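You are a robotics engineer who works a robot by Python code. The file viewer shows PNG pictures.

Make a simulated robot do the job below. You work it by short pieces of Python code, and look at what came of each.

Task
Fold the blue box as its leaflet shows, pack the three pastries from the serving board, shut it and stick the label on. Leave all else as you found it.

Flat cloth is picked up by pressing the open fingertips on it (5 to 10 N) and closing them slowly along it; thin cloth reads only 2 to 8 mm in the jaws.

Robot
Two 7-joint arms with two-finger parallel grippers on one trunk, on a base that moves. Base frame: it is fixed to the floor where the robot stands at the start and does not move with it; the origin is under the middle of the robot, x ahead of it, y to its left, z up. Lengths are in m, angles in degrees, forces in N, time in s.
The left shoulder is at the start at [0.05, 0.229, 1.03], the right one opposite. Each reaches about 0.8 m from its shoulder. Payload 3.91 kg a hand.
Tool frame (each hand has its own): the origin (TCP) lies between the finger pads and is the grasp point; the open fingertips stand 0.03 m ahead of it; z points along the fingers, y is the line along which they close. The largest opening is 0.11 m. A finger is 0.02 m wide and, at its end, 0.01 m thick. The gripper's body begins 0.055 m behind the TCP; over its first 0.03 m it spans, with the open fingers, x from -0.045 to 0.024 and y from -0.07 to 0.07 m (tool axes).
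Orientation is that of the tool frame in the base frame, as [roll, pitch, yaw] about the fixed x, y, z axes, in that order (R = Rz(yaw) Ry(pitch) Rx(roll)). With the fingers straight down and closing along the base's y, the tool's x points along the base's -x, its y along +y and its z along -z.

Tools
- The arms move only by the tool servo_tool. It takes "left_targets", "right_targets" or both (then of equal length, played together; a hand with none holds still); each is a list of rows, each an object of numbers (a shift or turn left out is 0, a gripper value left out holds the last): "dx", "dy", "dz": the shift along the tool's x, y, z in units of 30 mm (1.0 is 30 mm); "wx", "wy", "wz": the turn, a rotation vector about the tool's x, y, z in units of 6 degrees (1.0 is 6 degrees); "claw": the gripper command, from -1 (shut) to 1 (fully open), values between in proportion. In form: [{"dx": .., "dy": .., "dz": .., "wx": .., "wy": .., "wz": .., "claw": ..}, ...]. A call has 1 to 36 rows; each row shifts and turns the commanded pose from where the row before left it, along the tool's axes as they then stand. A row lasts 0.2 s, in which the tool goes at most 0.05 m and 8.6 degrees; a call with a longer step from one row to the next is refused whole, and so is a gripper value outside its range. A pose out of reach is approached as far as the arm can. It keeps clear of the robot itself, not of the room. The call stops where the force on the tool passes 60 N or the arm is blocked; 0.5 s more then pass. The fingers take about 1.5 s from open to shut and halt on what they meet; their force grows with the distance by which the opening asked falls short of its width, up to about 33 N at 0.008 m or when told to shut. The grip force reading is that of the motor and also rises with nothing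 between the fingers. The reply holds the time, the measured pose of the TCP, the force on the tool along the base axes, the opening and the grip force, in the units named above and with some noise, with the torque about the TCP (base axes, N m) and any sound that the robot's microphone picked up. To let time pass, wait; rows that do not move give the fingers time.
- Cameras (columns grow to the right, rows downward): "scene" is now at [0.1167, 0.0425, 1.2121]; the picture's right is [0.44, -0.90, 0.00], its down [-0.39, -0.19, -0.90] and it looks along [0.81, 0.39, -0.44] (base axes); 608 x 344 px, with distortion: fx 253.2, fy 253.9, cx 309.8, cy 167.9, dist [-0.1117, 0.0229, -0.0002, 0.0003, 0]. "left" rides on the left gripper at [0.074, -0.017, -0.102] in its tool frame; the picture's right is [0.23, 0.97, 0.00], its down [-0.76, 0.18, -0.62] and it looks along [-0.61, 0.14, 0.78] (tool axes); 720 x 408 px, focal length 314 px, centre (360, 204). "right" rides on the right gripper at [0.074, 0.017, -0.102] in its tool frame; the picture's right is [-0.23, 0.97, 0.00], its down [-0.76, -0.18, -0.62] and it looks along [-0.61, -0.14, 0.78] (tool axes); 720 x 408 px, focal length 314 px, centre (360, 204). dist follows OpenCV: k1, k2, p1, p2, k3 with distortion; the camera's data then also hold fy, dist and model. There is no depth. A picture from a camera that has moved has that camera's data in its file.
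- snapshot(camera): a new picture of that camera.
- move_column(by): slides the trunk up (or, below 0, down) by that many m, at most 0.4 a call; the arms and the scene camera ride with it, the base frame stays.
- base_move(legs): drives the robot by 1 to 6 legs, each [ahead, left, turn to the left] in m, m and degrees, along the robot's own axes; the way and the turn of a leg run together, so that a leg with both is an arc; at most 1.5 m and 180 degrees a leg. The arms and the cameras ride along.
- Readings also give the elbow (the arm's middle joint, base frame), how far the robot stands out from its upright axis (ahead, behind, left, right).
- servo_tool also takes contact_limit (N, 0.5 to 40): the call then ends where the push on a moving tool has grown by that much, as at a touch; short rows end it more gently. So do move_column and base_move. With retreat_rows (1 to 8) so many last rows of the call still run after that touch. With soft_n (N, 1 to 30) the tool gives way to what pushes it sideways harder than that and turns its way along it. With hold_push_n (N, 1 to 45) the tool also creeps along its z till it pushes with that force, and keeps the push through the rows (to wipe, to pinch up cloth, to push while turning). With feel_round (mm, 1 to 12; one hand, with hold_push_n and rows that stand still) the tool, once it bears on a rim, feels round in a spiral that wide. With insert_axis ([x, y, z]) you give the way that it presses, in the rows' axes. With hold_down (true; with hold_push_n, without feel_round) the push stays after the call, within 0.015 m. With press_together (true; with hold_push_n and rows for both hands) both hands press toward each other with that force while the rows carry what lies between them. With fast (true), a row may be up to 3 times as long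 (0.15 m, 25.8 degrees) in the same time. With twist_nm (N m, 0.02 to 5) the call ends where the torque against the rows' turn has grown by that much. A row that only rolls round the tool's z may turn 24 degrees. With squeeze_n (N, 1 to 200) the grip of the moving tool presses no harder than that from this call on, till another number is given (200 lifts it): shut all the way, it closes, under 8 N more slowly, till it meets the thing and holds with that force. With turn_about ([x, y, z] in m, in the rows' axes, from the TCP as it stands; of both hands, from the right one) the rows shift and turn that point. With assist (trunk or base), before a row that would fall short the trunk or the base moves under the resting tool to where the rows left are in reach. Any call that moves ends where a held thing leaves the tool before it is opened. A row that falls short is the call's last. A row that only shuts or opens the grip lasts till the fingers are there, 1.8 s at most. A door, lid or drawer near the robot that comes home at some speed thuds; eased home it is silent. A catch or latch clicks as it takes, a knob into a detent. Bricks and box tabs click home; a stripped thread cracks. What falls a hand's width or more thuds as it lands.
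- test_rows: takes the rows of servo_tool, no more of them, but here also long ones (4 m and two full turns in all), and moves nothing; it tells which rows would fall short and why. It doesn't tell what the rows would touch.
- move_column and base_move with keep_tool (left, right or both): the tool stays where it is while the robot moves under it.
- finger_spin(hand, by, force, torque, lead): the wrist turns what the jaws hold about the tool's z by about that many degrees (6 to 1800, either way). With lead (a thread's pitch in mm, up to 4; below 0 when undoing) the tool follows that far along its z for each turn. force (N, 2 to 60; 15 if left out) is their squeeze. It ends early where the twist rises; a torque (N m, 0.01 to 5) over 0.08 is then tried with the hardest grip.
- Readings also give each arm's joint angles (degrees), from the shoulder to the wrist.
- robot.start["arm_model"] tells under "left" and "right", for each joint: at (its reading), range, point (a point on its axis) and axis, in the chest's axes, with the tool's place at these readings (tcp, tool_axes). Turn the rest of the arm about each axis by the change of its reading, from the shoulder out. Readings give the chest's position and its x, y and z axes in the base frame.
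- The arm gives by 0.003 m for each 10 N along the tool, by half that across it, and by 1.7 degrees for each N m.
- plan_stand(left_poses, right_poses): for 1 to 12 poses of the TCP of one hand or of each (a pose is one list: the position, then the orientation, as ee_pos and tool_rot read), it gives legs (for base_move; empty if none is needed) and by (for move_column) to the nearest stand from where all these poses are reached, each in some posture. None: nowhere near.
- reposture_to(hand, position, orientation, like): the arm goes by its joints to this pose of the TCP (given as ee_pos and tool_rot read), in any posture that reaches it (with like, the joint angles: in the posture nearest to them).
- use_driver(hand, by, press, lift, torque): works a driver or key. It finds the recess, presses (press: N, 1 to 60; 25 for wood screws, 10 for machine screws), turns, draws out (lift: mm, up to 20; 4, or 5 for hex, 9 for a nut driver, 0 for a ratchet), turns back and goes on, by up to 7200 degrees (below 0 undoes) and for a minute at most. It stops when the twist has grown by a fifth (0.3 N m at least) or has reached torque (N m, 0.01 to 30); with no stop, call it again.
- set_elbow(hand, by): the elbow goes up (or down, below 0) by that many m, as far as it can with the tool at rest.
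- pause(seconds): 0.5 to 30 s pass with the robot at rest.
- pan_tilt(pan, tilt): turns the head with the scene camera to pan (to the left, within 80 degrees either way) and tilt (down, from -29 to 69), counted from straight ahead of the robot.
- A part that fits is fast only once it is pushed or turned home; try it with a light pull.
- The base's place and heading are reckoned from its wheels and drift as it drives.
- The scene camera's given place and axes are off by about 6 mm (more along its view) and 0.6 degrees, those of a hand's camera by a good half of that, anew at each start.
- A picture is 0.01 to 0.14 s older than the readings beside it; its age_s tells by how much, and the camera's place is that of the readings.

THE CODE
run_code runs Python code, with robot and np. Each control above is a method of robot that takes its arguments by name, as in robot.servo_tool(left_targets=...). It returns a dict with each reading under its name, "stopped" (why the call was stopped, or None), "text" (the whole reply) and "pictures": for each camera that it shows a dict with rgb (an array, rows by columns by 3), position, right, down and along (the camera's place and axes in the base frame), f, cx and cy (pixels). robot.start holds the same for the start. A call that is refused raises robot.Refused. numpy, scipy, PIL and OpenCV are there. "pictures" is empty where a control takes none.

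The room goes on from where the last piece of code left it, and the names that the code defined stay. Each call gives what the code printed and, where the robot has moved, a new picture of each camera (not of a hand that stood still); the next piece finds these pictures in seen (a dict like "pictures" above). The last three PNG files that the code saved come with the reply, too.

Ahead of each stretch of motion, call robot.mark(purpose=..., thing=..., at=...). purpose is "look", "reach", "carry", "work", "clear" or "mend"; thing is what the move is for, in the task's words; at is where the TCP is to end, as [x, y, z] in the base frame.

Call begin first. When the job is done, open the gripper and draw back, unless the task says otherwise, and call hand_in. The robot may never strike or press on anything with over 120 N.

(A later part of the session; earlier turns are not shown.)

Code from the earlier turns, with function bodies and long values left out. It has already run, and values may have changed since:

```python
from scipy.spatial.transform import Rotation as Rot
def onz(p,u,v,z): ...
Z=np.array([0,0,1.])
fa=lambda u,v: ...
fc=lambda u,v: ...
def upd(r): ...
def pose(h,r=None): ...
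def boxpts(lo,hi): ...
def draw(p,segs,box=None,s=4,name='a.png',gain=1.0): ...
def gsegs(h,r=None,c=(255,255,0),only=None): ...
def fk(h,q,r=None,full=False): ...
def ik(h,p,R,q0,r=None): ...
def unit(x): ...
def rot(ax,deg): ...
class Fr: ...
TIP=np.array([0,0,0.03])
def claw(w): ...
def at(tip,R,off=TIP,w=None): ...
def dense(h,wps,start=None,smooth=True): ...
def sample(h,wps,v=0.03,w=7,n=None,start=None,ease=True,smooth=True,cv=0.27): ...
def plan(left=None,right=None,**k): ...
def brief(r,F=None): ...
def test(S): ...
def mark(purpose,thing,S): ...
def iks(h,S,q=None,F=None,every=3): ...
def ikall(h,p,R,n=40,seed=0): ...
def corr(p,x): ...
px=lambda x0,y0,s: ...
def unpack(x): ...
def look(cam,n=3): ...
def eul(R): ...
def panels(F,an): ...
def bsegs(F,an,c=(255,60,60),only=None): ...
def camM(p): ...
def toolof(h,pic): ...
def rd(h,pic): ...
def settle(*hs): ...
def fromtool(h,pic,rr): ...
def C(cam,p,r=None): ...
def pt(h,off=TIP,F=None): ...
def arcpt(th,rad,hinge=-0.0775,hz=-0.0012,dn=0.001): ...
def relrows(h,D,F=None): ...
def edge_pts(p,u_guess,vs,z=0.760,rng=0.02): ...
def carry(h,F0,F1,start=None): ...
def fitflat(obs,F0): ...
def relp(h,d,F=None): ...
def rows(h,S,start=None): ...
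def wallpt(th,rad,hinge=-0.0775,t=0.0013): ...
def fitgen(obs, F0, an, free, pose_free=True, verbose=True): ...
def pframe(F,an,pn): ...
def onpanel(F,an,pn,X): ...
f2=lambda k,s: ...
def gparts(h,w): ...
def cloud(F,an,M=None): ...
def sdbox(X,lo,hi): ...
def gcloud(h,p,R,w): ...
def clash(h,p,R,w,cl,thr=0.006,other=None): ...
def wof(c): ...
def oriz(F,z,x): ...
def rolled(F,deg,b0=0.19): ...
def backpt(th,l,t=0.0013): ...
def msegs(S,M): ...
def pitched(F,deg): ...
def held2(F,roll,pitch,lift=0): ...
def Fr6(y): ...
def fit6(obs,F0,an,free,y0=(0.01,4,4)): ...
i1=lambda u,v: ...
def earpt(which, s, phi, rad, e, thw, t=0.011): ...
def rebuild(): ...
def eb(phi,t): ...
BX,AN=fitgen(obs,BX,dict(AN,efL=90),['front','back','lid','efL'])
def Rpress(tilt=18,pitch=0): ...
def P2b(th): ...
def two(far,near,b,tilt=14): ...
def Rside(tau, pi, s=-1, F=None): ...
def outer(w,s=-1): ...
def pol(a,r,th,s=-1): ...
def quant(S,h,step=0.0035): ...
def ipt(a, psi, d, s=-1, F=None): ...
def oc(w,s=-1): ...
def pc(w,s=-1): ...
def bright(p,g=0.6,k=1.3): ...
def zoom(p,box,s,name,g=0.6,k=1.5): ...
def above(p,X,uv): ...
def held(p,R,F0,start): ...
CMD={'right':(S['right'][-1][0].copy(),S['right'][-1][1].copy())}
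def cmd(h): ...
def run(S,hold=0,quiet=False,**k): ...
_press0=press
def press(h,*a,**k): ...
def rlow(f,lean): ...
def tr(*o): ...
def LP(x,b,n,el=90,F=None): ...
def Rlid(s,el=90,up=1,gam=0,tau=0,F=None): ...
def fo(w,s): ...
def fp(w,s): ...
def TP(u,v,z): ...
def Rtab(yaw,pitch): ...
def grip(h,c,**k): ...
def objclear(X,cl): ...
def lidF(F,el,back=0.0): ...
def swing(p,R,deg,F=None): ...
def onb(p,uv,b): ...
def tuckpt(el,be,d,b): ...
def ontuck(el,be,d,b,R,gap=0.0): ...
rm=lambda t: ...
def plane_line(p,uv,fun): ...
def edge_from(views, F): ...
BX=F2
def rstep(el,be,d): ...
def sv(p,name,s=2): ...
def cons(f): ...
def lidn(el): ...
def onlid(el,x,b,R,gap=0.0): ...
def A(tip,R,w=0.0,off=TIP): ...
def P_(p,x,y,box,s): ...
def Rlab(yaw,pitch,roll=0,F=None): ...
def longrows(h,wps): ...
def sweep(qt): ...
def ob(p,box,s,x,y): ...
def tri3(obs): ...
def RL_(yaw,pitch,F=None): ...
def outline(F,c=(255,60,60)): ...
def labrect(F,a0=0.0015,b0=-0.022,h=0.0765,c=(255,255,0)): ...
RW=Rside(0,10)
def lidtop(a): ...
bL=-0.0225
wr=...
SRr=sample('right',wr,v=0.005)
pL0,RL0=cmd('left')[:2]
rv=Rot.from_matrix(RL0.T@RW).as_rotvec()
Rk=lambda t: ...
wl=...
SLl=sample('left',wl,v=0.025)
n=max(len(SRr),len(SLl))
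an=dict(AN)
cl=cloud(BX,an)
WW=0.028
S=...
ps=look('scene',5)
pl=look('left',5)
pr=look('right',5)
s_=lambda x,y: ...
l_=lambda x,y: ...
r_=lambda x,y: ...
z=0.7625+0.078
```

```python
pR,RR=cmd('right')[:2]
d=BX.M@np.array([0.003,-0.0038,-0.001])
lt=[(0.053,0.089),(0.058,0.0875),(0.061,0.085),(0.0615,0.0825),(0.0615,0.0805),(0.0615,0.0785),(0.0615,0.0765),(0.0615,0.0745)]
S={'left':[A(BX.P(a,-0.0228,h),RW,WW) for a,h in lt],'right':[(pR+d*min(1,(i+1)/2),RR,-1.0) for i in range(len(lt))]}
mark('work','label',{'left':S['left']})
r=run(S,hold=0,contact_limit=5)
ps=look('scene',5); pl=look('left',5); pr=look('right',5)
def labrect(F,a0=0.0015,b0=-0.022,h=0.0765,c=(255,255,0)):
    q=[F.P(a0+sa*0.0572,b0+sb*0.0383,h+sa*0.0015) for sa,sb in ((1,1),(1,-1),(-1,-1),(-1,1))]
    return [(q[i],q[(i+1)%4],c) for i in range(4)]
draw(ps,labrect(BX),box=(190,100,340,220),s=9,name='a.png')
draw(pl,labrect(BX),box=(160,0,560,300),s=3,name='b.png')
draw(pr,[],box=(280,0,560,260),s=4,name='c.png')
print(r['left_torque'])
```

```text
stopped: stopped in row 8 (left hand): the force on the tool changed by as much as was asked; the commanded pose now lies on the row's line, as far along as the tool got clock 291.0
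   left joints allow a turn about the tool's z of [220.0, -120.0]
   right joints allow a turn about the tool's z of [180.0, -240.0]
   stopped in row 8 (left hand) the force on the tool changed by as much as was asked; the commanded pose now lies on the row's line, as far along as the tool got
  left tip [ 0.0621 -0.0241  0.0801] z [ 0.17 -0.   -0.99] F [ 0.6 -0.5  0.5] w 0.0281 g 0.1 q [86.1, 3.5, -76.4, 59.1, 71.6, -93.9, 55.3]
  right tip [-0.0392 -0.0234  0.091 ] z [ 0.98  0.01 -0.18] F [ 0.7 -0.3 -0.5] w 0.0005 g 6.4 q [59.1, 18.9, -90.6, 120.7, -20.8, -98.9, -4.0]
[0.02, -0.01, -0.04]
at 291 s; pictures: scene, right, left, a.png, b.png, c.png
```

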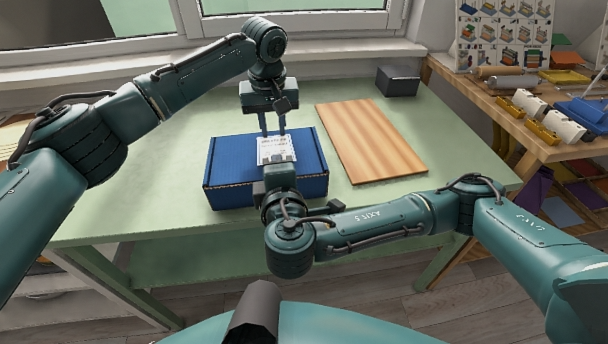

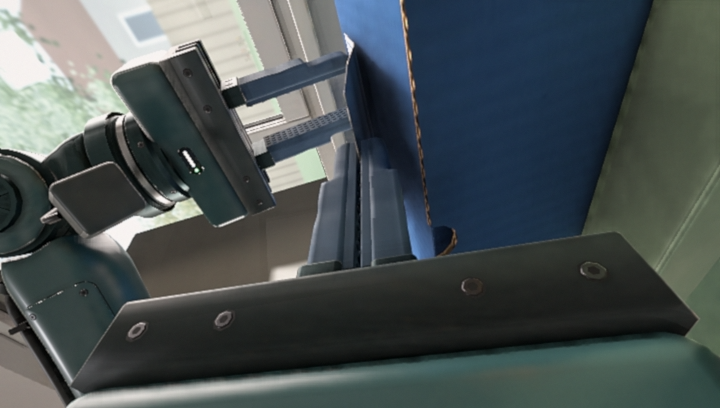

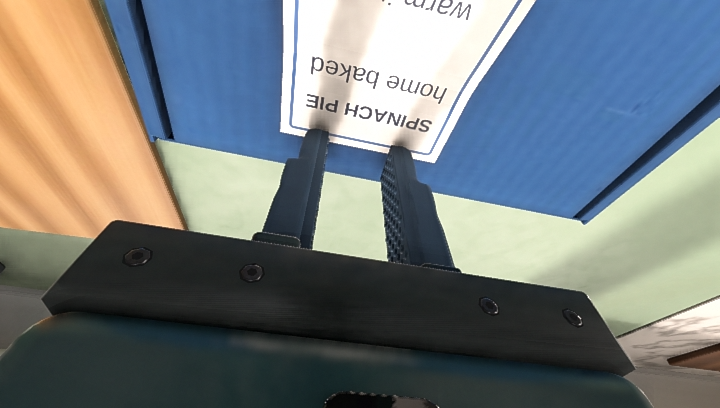

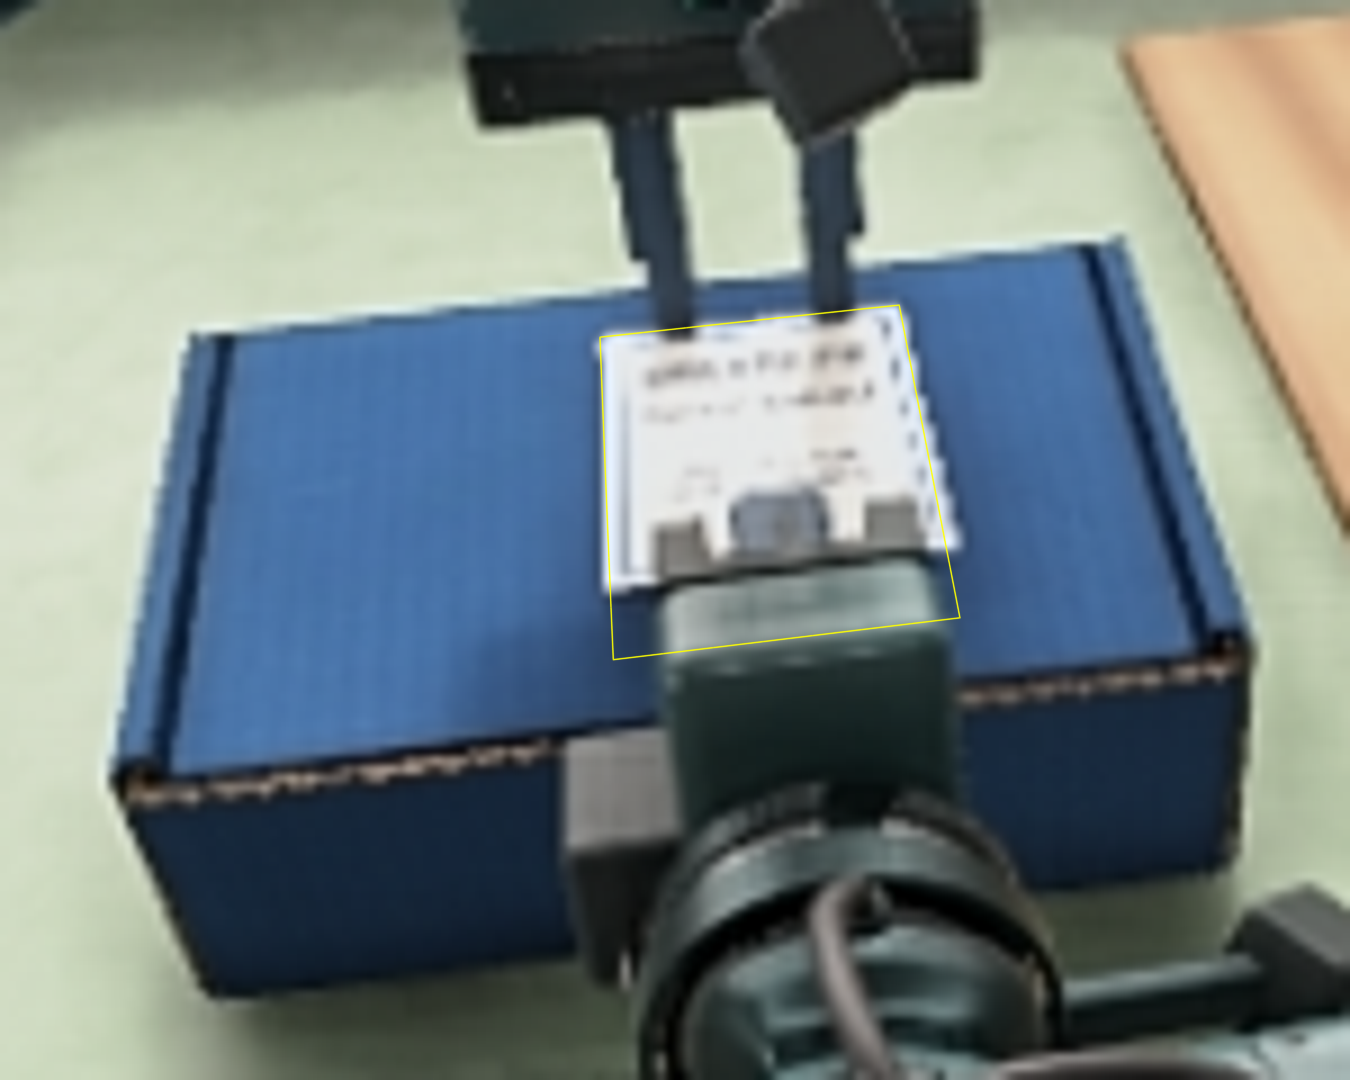

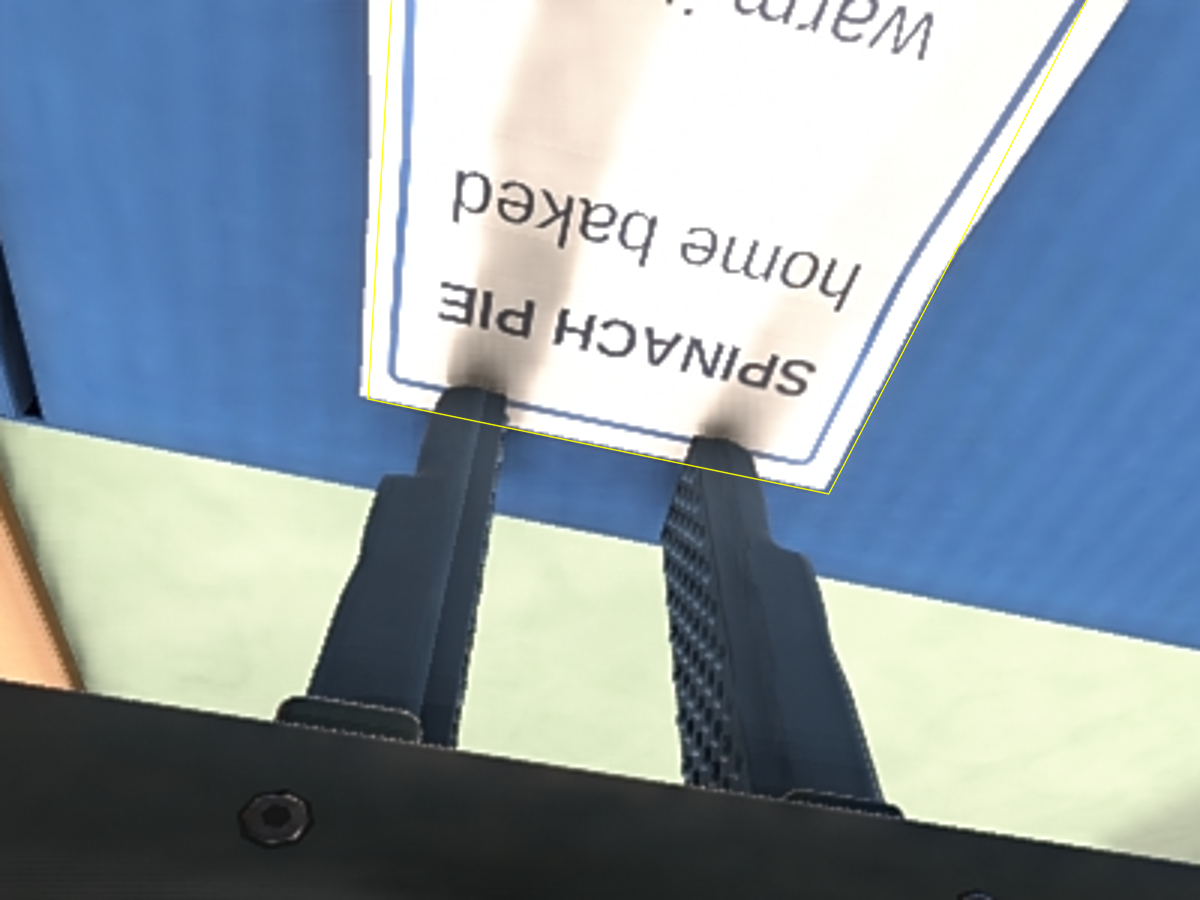

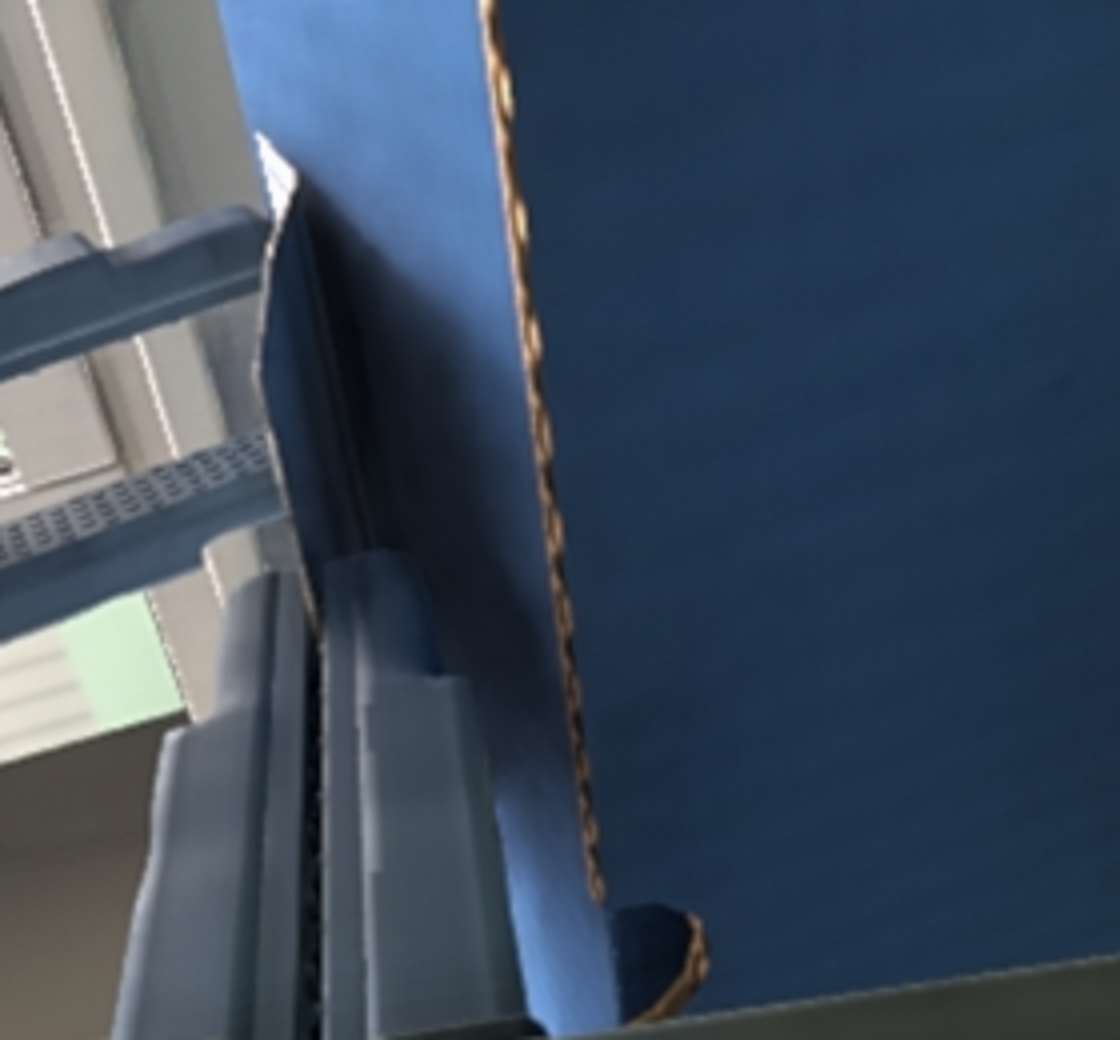

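```python
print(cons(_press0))
robot.mark(purpose='work',thing='label',at=[float(x) for x in cmd('left')[0]])
r=press('left',7,4,True)
RRb=cmd('right')[1]
tp=[(-0.040,0.0925),(-0.048,0.0945),(-0.061,0.098),(-0.077,0.100),(-0.093,0.097),(-0.100,0.082),(-0.098,0.065),(-0.092,0.057)]
S={'right':[(BX.P(a,-0.024,h)-RRb@TIP,RRb,claw(0.008)) for a,h in tp]}
for p,R,c in S['right']: print(BX.inv(p+R@TIP).round(3),clash('right',p,R,0.008,cl,0.008))
test(S)
```

```text
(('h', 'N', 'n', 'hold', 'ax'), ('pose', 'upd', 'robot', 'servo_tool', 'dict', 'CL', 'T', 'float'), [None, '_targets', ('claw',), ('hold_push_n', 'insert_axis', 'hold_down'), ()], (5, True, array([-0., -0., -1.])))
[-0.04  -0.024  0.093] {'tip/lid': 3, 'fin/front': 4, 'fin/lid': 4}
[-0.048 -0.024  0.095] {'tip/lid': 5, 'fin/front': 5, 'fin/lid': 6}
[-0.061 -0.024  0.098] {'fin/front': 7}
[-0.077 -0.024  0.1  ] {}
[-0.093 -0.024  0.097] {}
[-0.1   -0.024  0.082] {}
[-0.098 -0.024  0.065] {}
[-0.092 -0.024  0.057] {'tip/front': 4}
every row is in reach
at 292 s; pictures: scene
```

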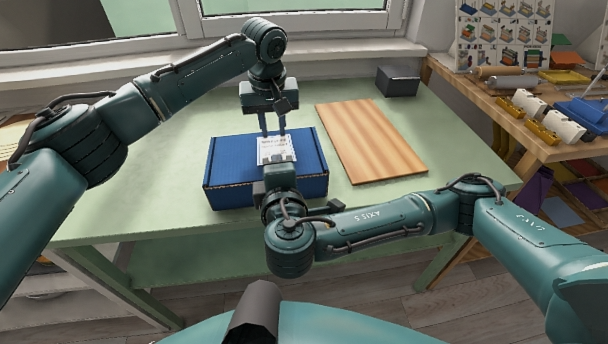

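```python
print(r.get('left_mean force'), r['left_torque'])
p0,R0=cmd('right')[:2]
S['right']=[(p0,R0,claw(0.008))]+S['right']
mark('clear','label',S)
r=run(S,hold=2)
ps=look('scene',5); pl=look('left',5); pr=look('right',5)
draw(ps,labrect(BX),box=(190,100,340,220),s=9,name='a.png')
draw(pr,gsegs('right'),box=(200,0,560,280),s=4,name='c.png')
```

```text
[-0.26, 0.57, 5.9] [0.09, 0.01, -0.02]
stopped: None clock 294.5
   left_mean force [-0.16, 0.03, 6.63]
   left_still pressing with 7
   right_mean force [0.44, 0.11, -0.28]
   right joints allow a turn about the tool's z of [170.0, -240.0]
  left tip [ 0.062  -0.0242  0.0798] z [ 0.17 -0.   -0.99] F [ 0.9 -0.3  6.7] w 0.0281 g 0.1 q [86.0, 3.5, -76.4, 59.2, 71.5, -93.8, 55.4]
  right tip [-0.0919 -0.023   0.0571] z [ 0.98  0.01 -0.18] F [ 0.1  0.6 -0.7] w 0.0088 g 0.0 q [48.0, 18.5, -92.9, 124.3, -33.3, -102.3, -6.6]
at 295 s; pictures: scene, right, a.png, c.png
```

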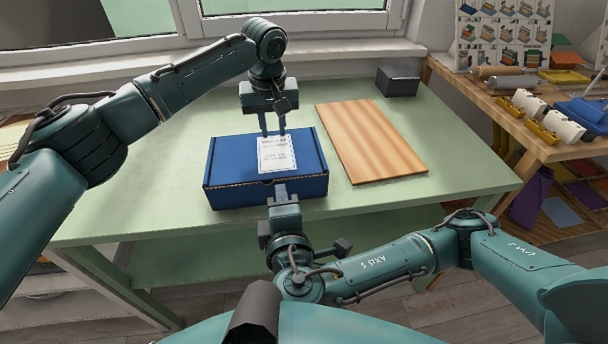

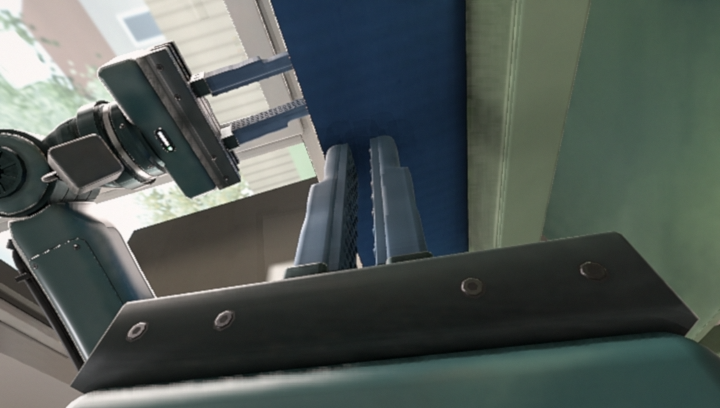

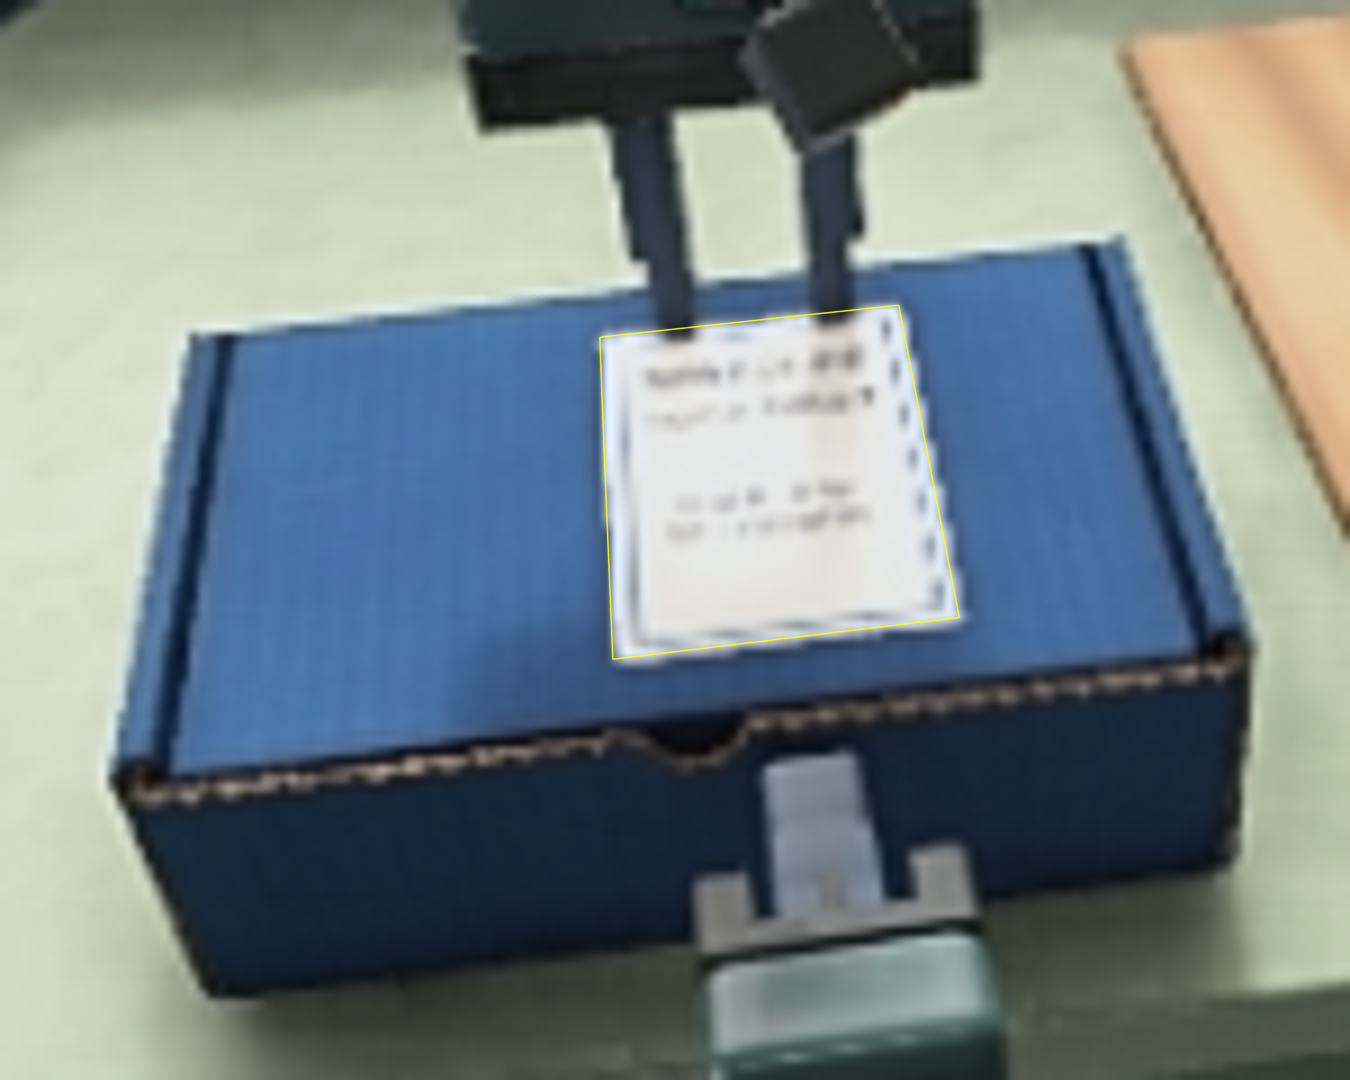

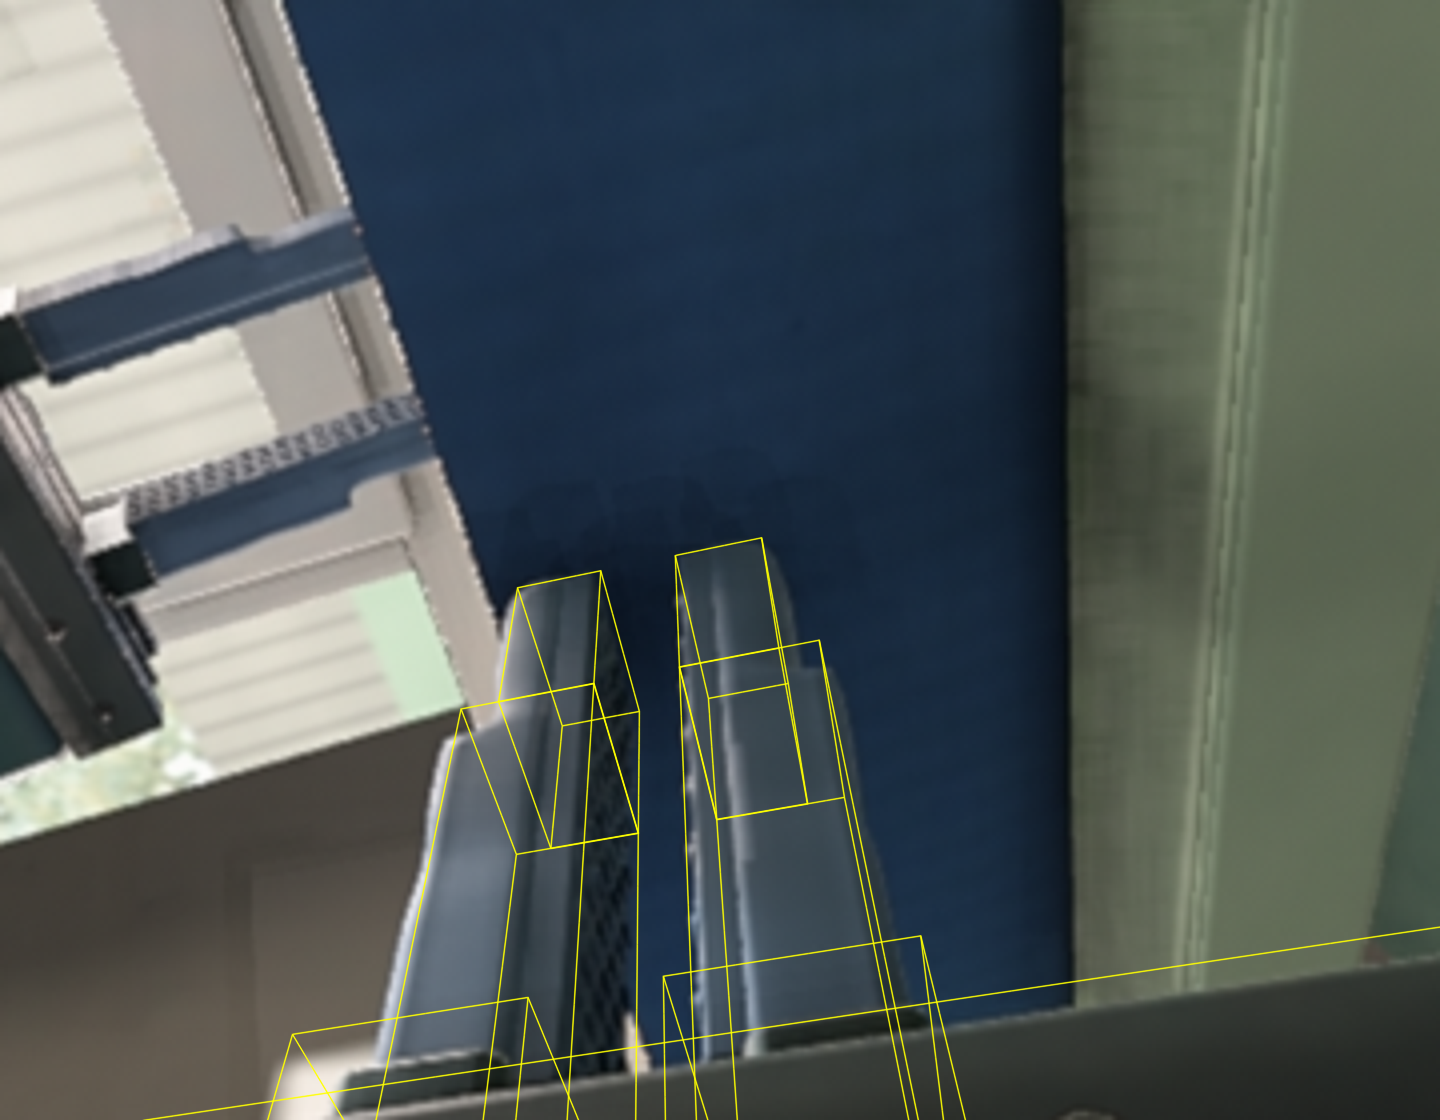

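```python
S={'right':[(BX.P(a,-0.024,0.057)-RRb@TIP,RRb,claw(0.008)) for a in (-0.089,-0.0865,-0.0845,-0.0825,-0.0808)]}
mark('work','blue box front wall',S)
r=run(S,hold=2,contact_limit=5)
ps=look('scene',5); pr=look('right',5)
draw(ps,labrect(BX),box=(190,100,340,220),s=9,name='a.png')
```

```text
stopped: None clock 296.1
   left_mean force [-0.88, 1.29, 7.34]
   left_still pressing with 7
   right_mean force [-2.2, 0.13, 1.25]
   right joints allow a turn about the tool's z of [170.0, -240.0]
  left tip [ 0.0621 -0.0242  0.0798] z [ 0.17 -0.   -0.99] F [-1.6  0.8  7. ] w 0.0281 g 0.2 q [86.0, 3.4, -76.4, 58.9, 71.5, -93.7, 55.2]
  right tip [-0.0804 -0.025   0.0568] z [ 0.98  0.01 -0.18] F [-2.3 -0.   0.6] w 0.0088 g 0.2 q [48.5, 19.0, -91.8, 123.1, -32.2, -100.5, -6.4]
at 296 s; pictures: scene, right, a.png
```

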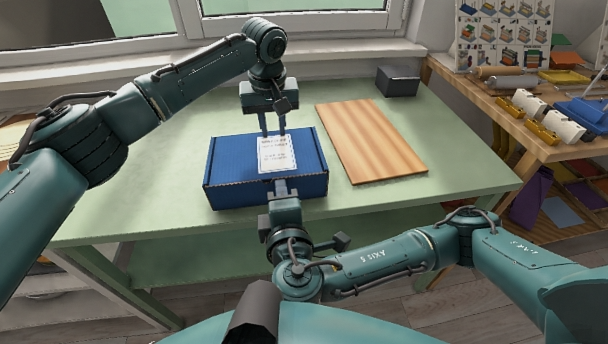

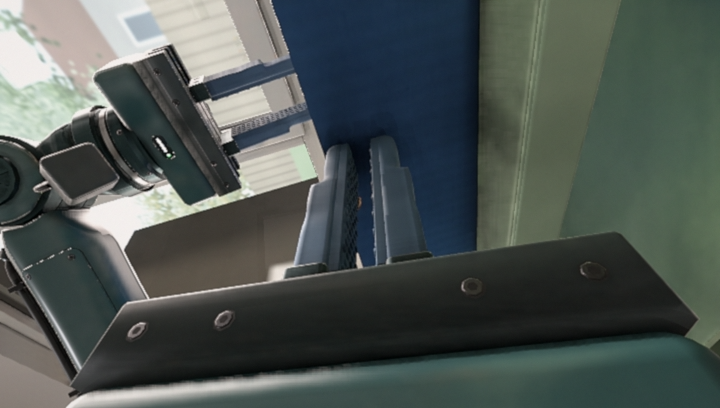

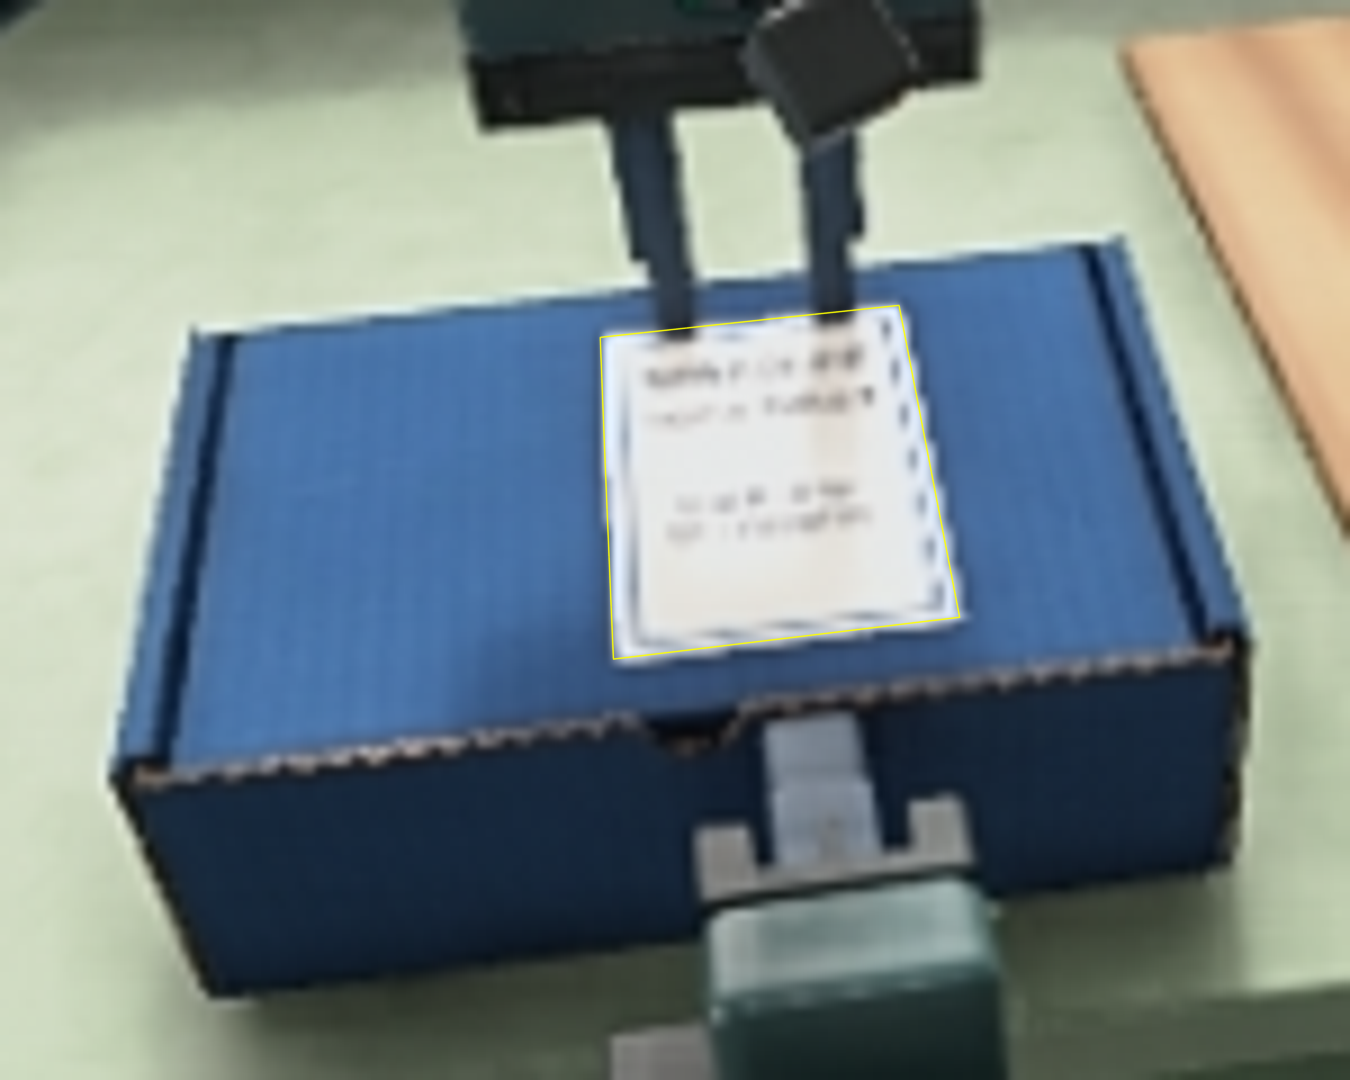

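```python
pl0,Rl0=pose('left'); tip0=pl0+Rl0@TIP
Rw2=Rot.from_rotvec(BX.a*np.radians(0.3)).as_matrix()@Rl0
dirw=-BX.a-Z*np.tan(np.radians(1.5))
pe=tip0+dirw*0.104
print(clash('left',pe-Rw2@TIP,Rw2,WW,cl,0.02,other=gcloud('right',*pose('right'),0.009)))
CMD.pop('left',None)
S={'left':[(tip0+dirw*d+BX.b*0.001-Rw2@TIP,Rw2,claw(WW)) for d in (0.002,0.005,0.009)]}
mark('work','label',[(pe-Rw2@TIP,Rw2,0)] if False else {'left':[(pe-Rw2@TIP,Rw2,0)]})
r=run(S,hold=0,hold_push_n=6,hold_down=True)
print(r['left_torque'])
ps=look('scene',5); pl=look('left',5)
draw(ps,labrect(BX),box=(190,100,340,220),s=9,name='a.png')
draw(pl,labrect(BX),box=(160,0,560,300),s=3,name='b.png')
```

```text
{'tip/lid': 0}
stopped: None clock 297.1
   left_still pressing with 6
   left joints allow a turn about the tool's z of [230.0, -120.0]
  left tip [ 0.0542 -0.0233  0.0785] z [ 0.18  0.   -0.98] F [2.7 0.8 6.1] w 0.0279 g 0.1 q [85.6, 4.8, -76.4, 62.8, 71.0, -94.3, 57.6]
  right tip [-0.0809 -0.0244  0.0582] z [ 0.98  0.01 -0.18] F [-2.   0.5  0.3] w 0.0089 g 0.7 q [48.6, 19.0, -91.8, 123.1, -32.2, -100.4, -6.4]
[-0.08, -0.05, 0.06]
at 297 s; pictures: scene, left, a.png, b.png
```

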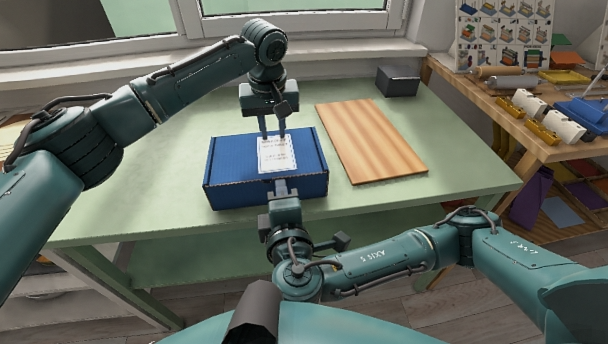

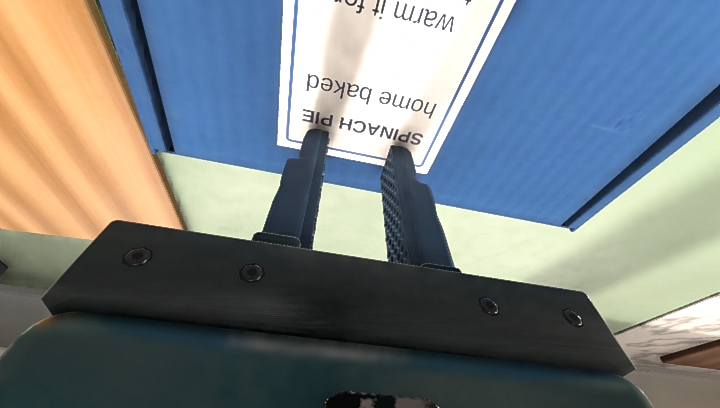

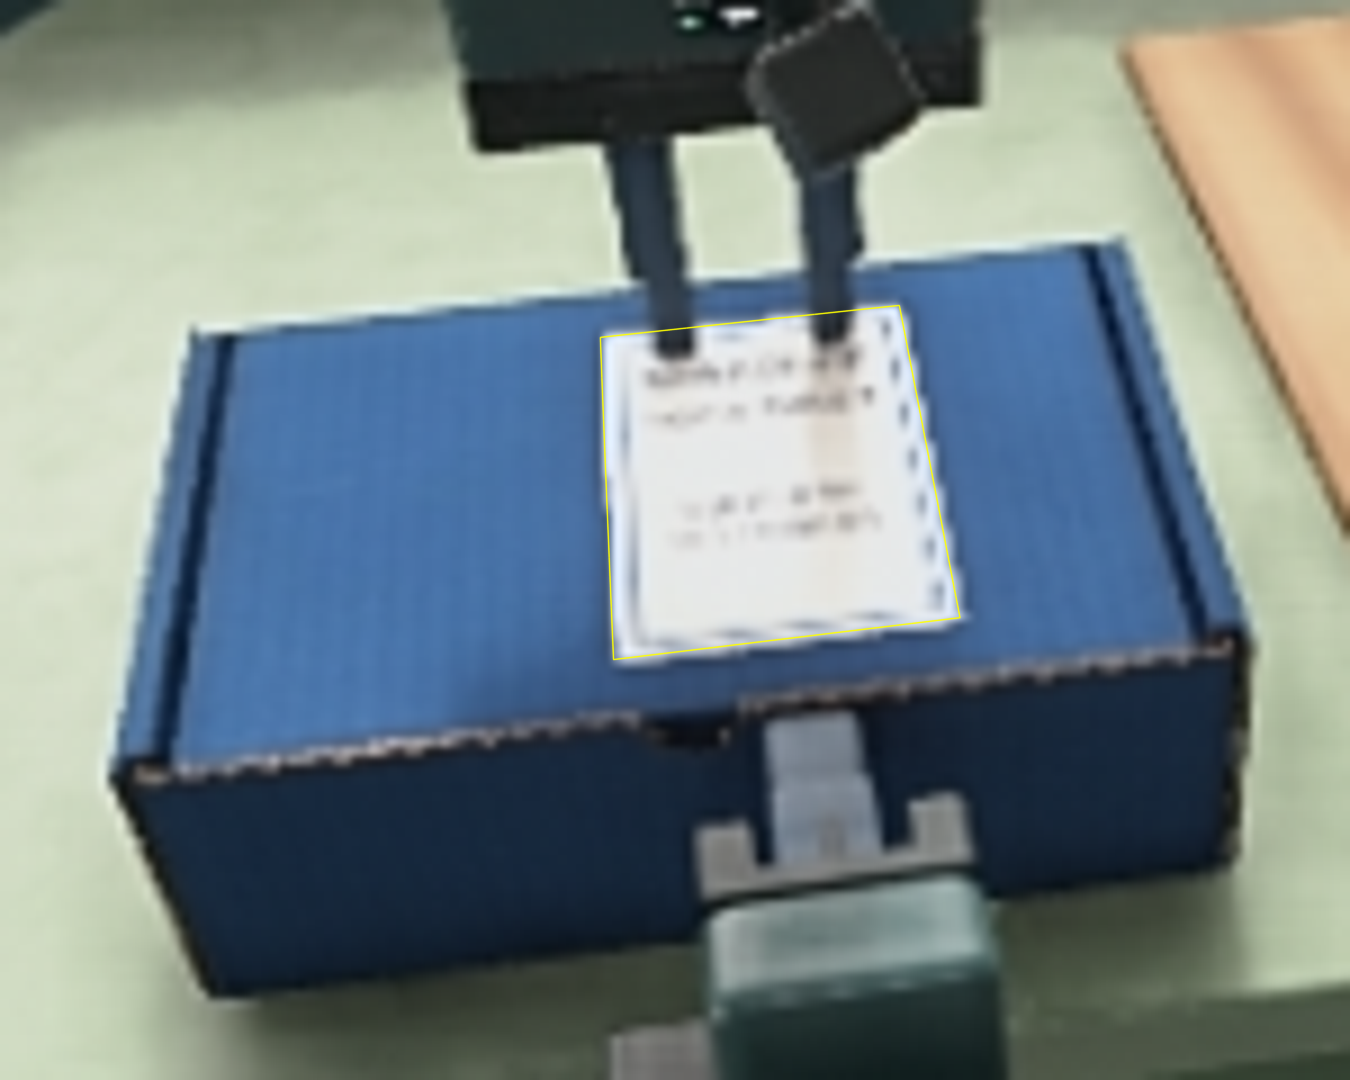

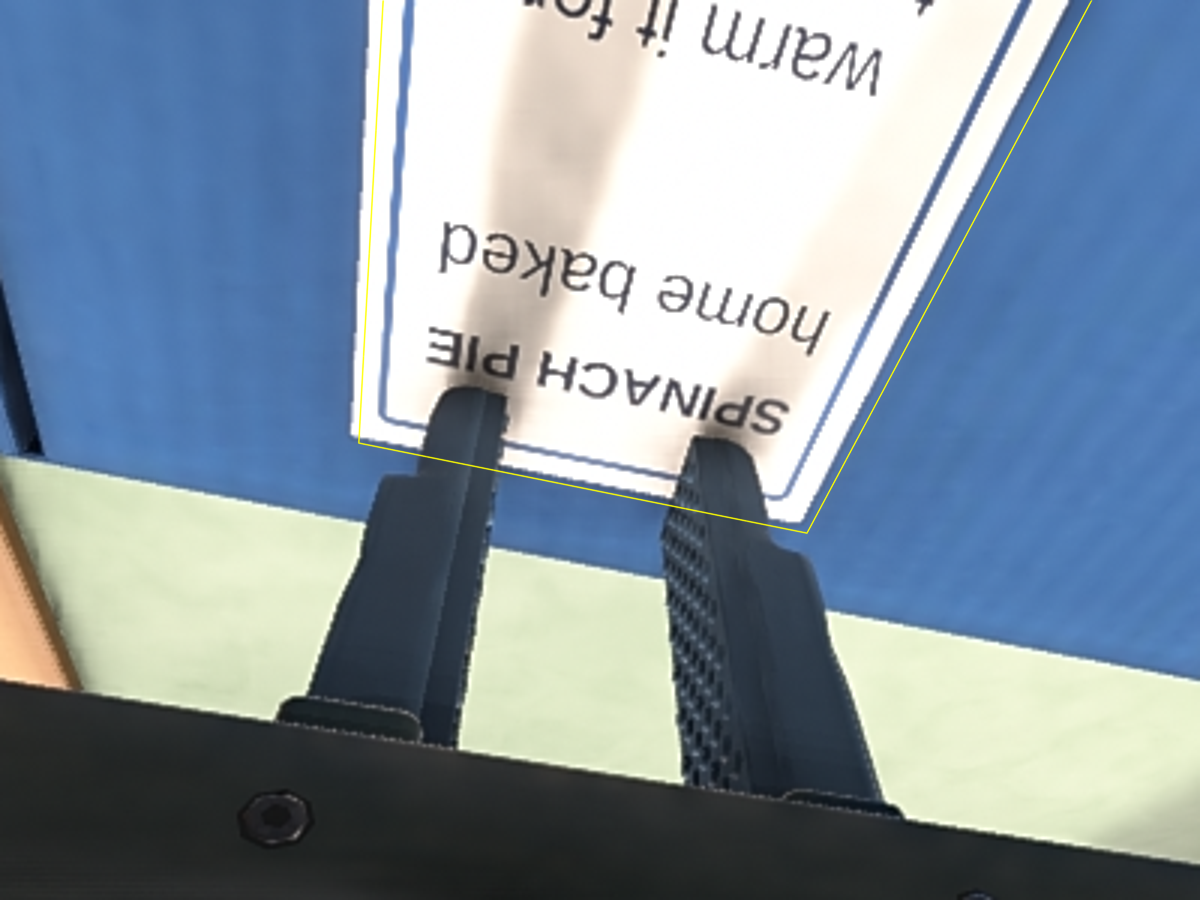

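```python
CMD.pop('left',None)
pl0,Rl0=pose('left'); tip0=pl0+Rl0@TIP
Rw3=Rot.from_rotvec(-BX.a*np.radians(0.15)).as_matrix()@Rl0
ds=np.r_[0.003,np.linspace(0.009,0.093,14),0.097]
S={'left':[(tip0+dirw*d-Rw3@TIP,Rw3,claw(WW)) for d in ds]}
r=run(S,hold=2,hold_push_n=6)
print(r['left_torque'])
ps=look('scene',5); pl=look('left',5)
draw(ps,labrect(BX),box=(190,100,340,220),s=9,name='a.png')
draw(pl,labrect(BX),box=(160,0,560,300),s=3,name='b.png')
```

```text
stopped: None clock 301.0
   left_mean force [4.08, -1.15, 8.42]
   right_mean force [-3.38, 0.63, 0.03]
   left joints allow a turn about the tool's z of [250.0, -100.0]
  left tip [-0.0419 -0.023   0.0755] z [ 0.18  0.   -0.98] F [ 3.3 -1.1  6.9] w 0.0283 g 0.4 q [81.5, 12.2, -74.9, 90.4, 71.5, -101.0, 76.2]
  right tip [-0.0813 -0.0246  0.058 ] z [ 0.98  0.01 -0.18] F [-3.7 -0.5  1. ] w 0.0088 g 0.1 q [48.5, 19.0, -91.8, 123.1, -32.2, -100.5, -6.4]
[-0.14, -0.02, 0.03]
at 301 s; pictures: scene, left, a.png, b.png
```

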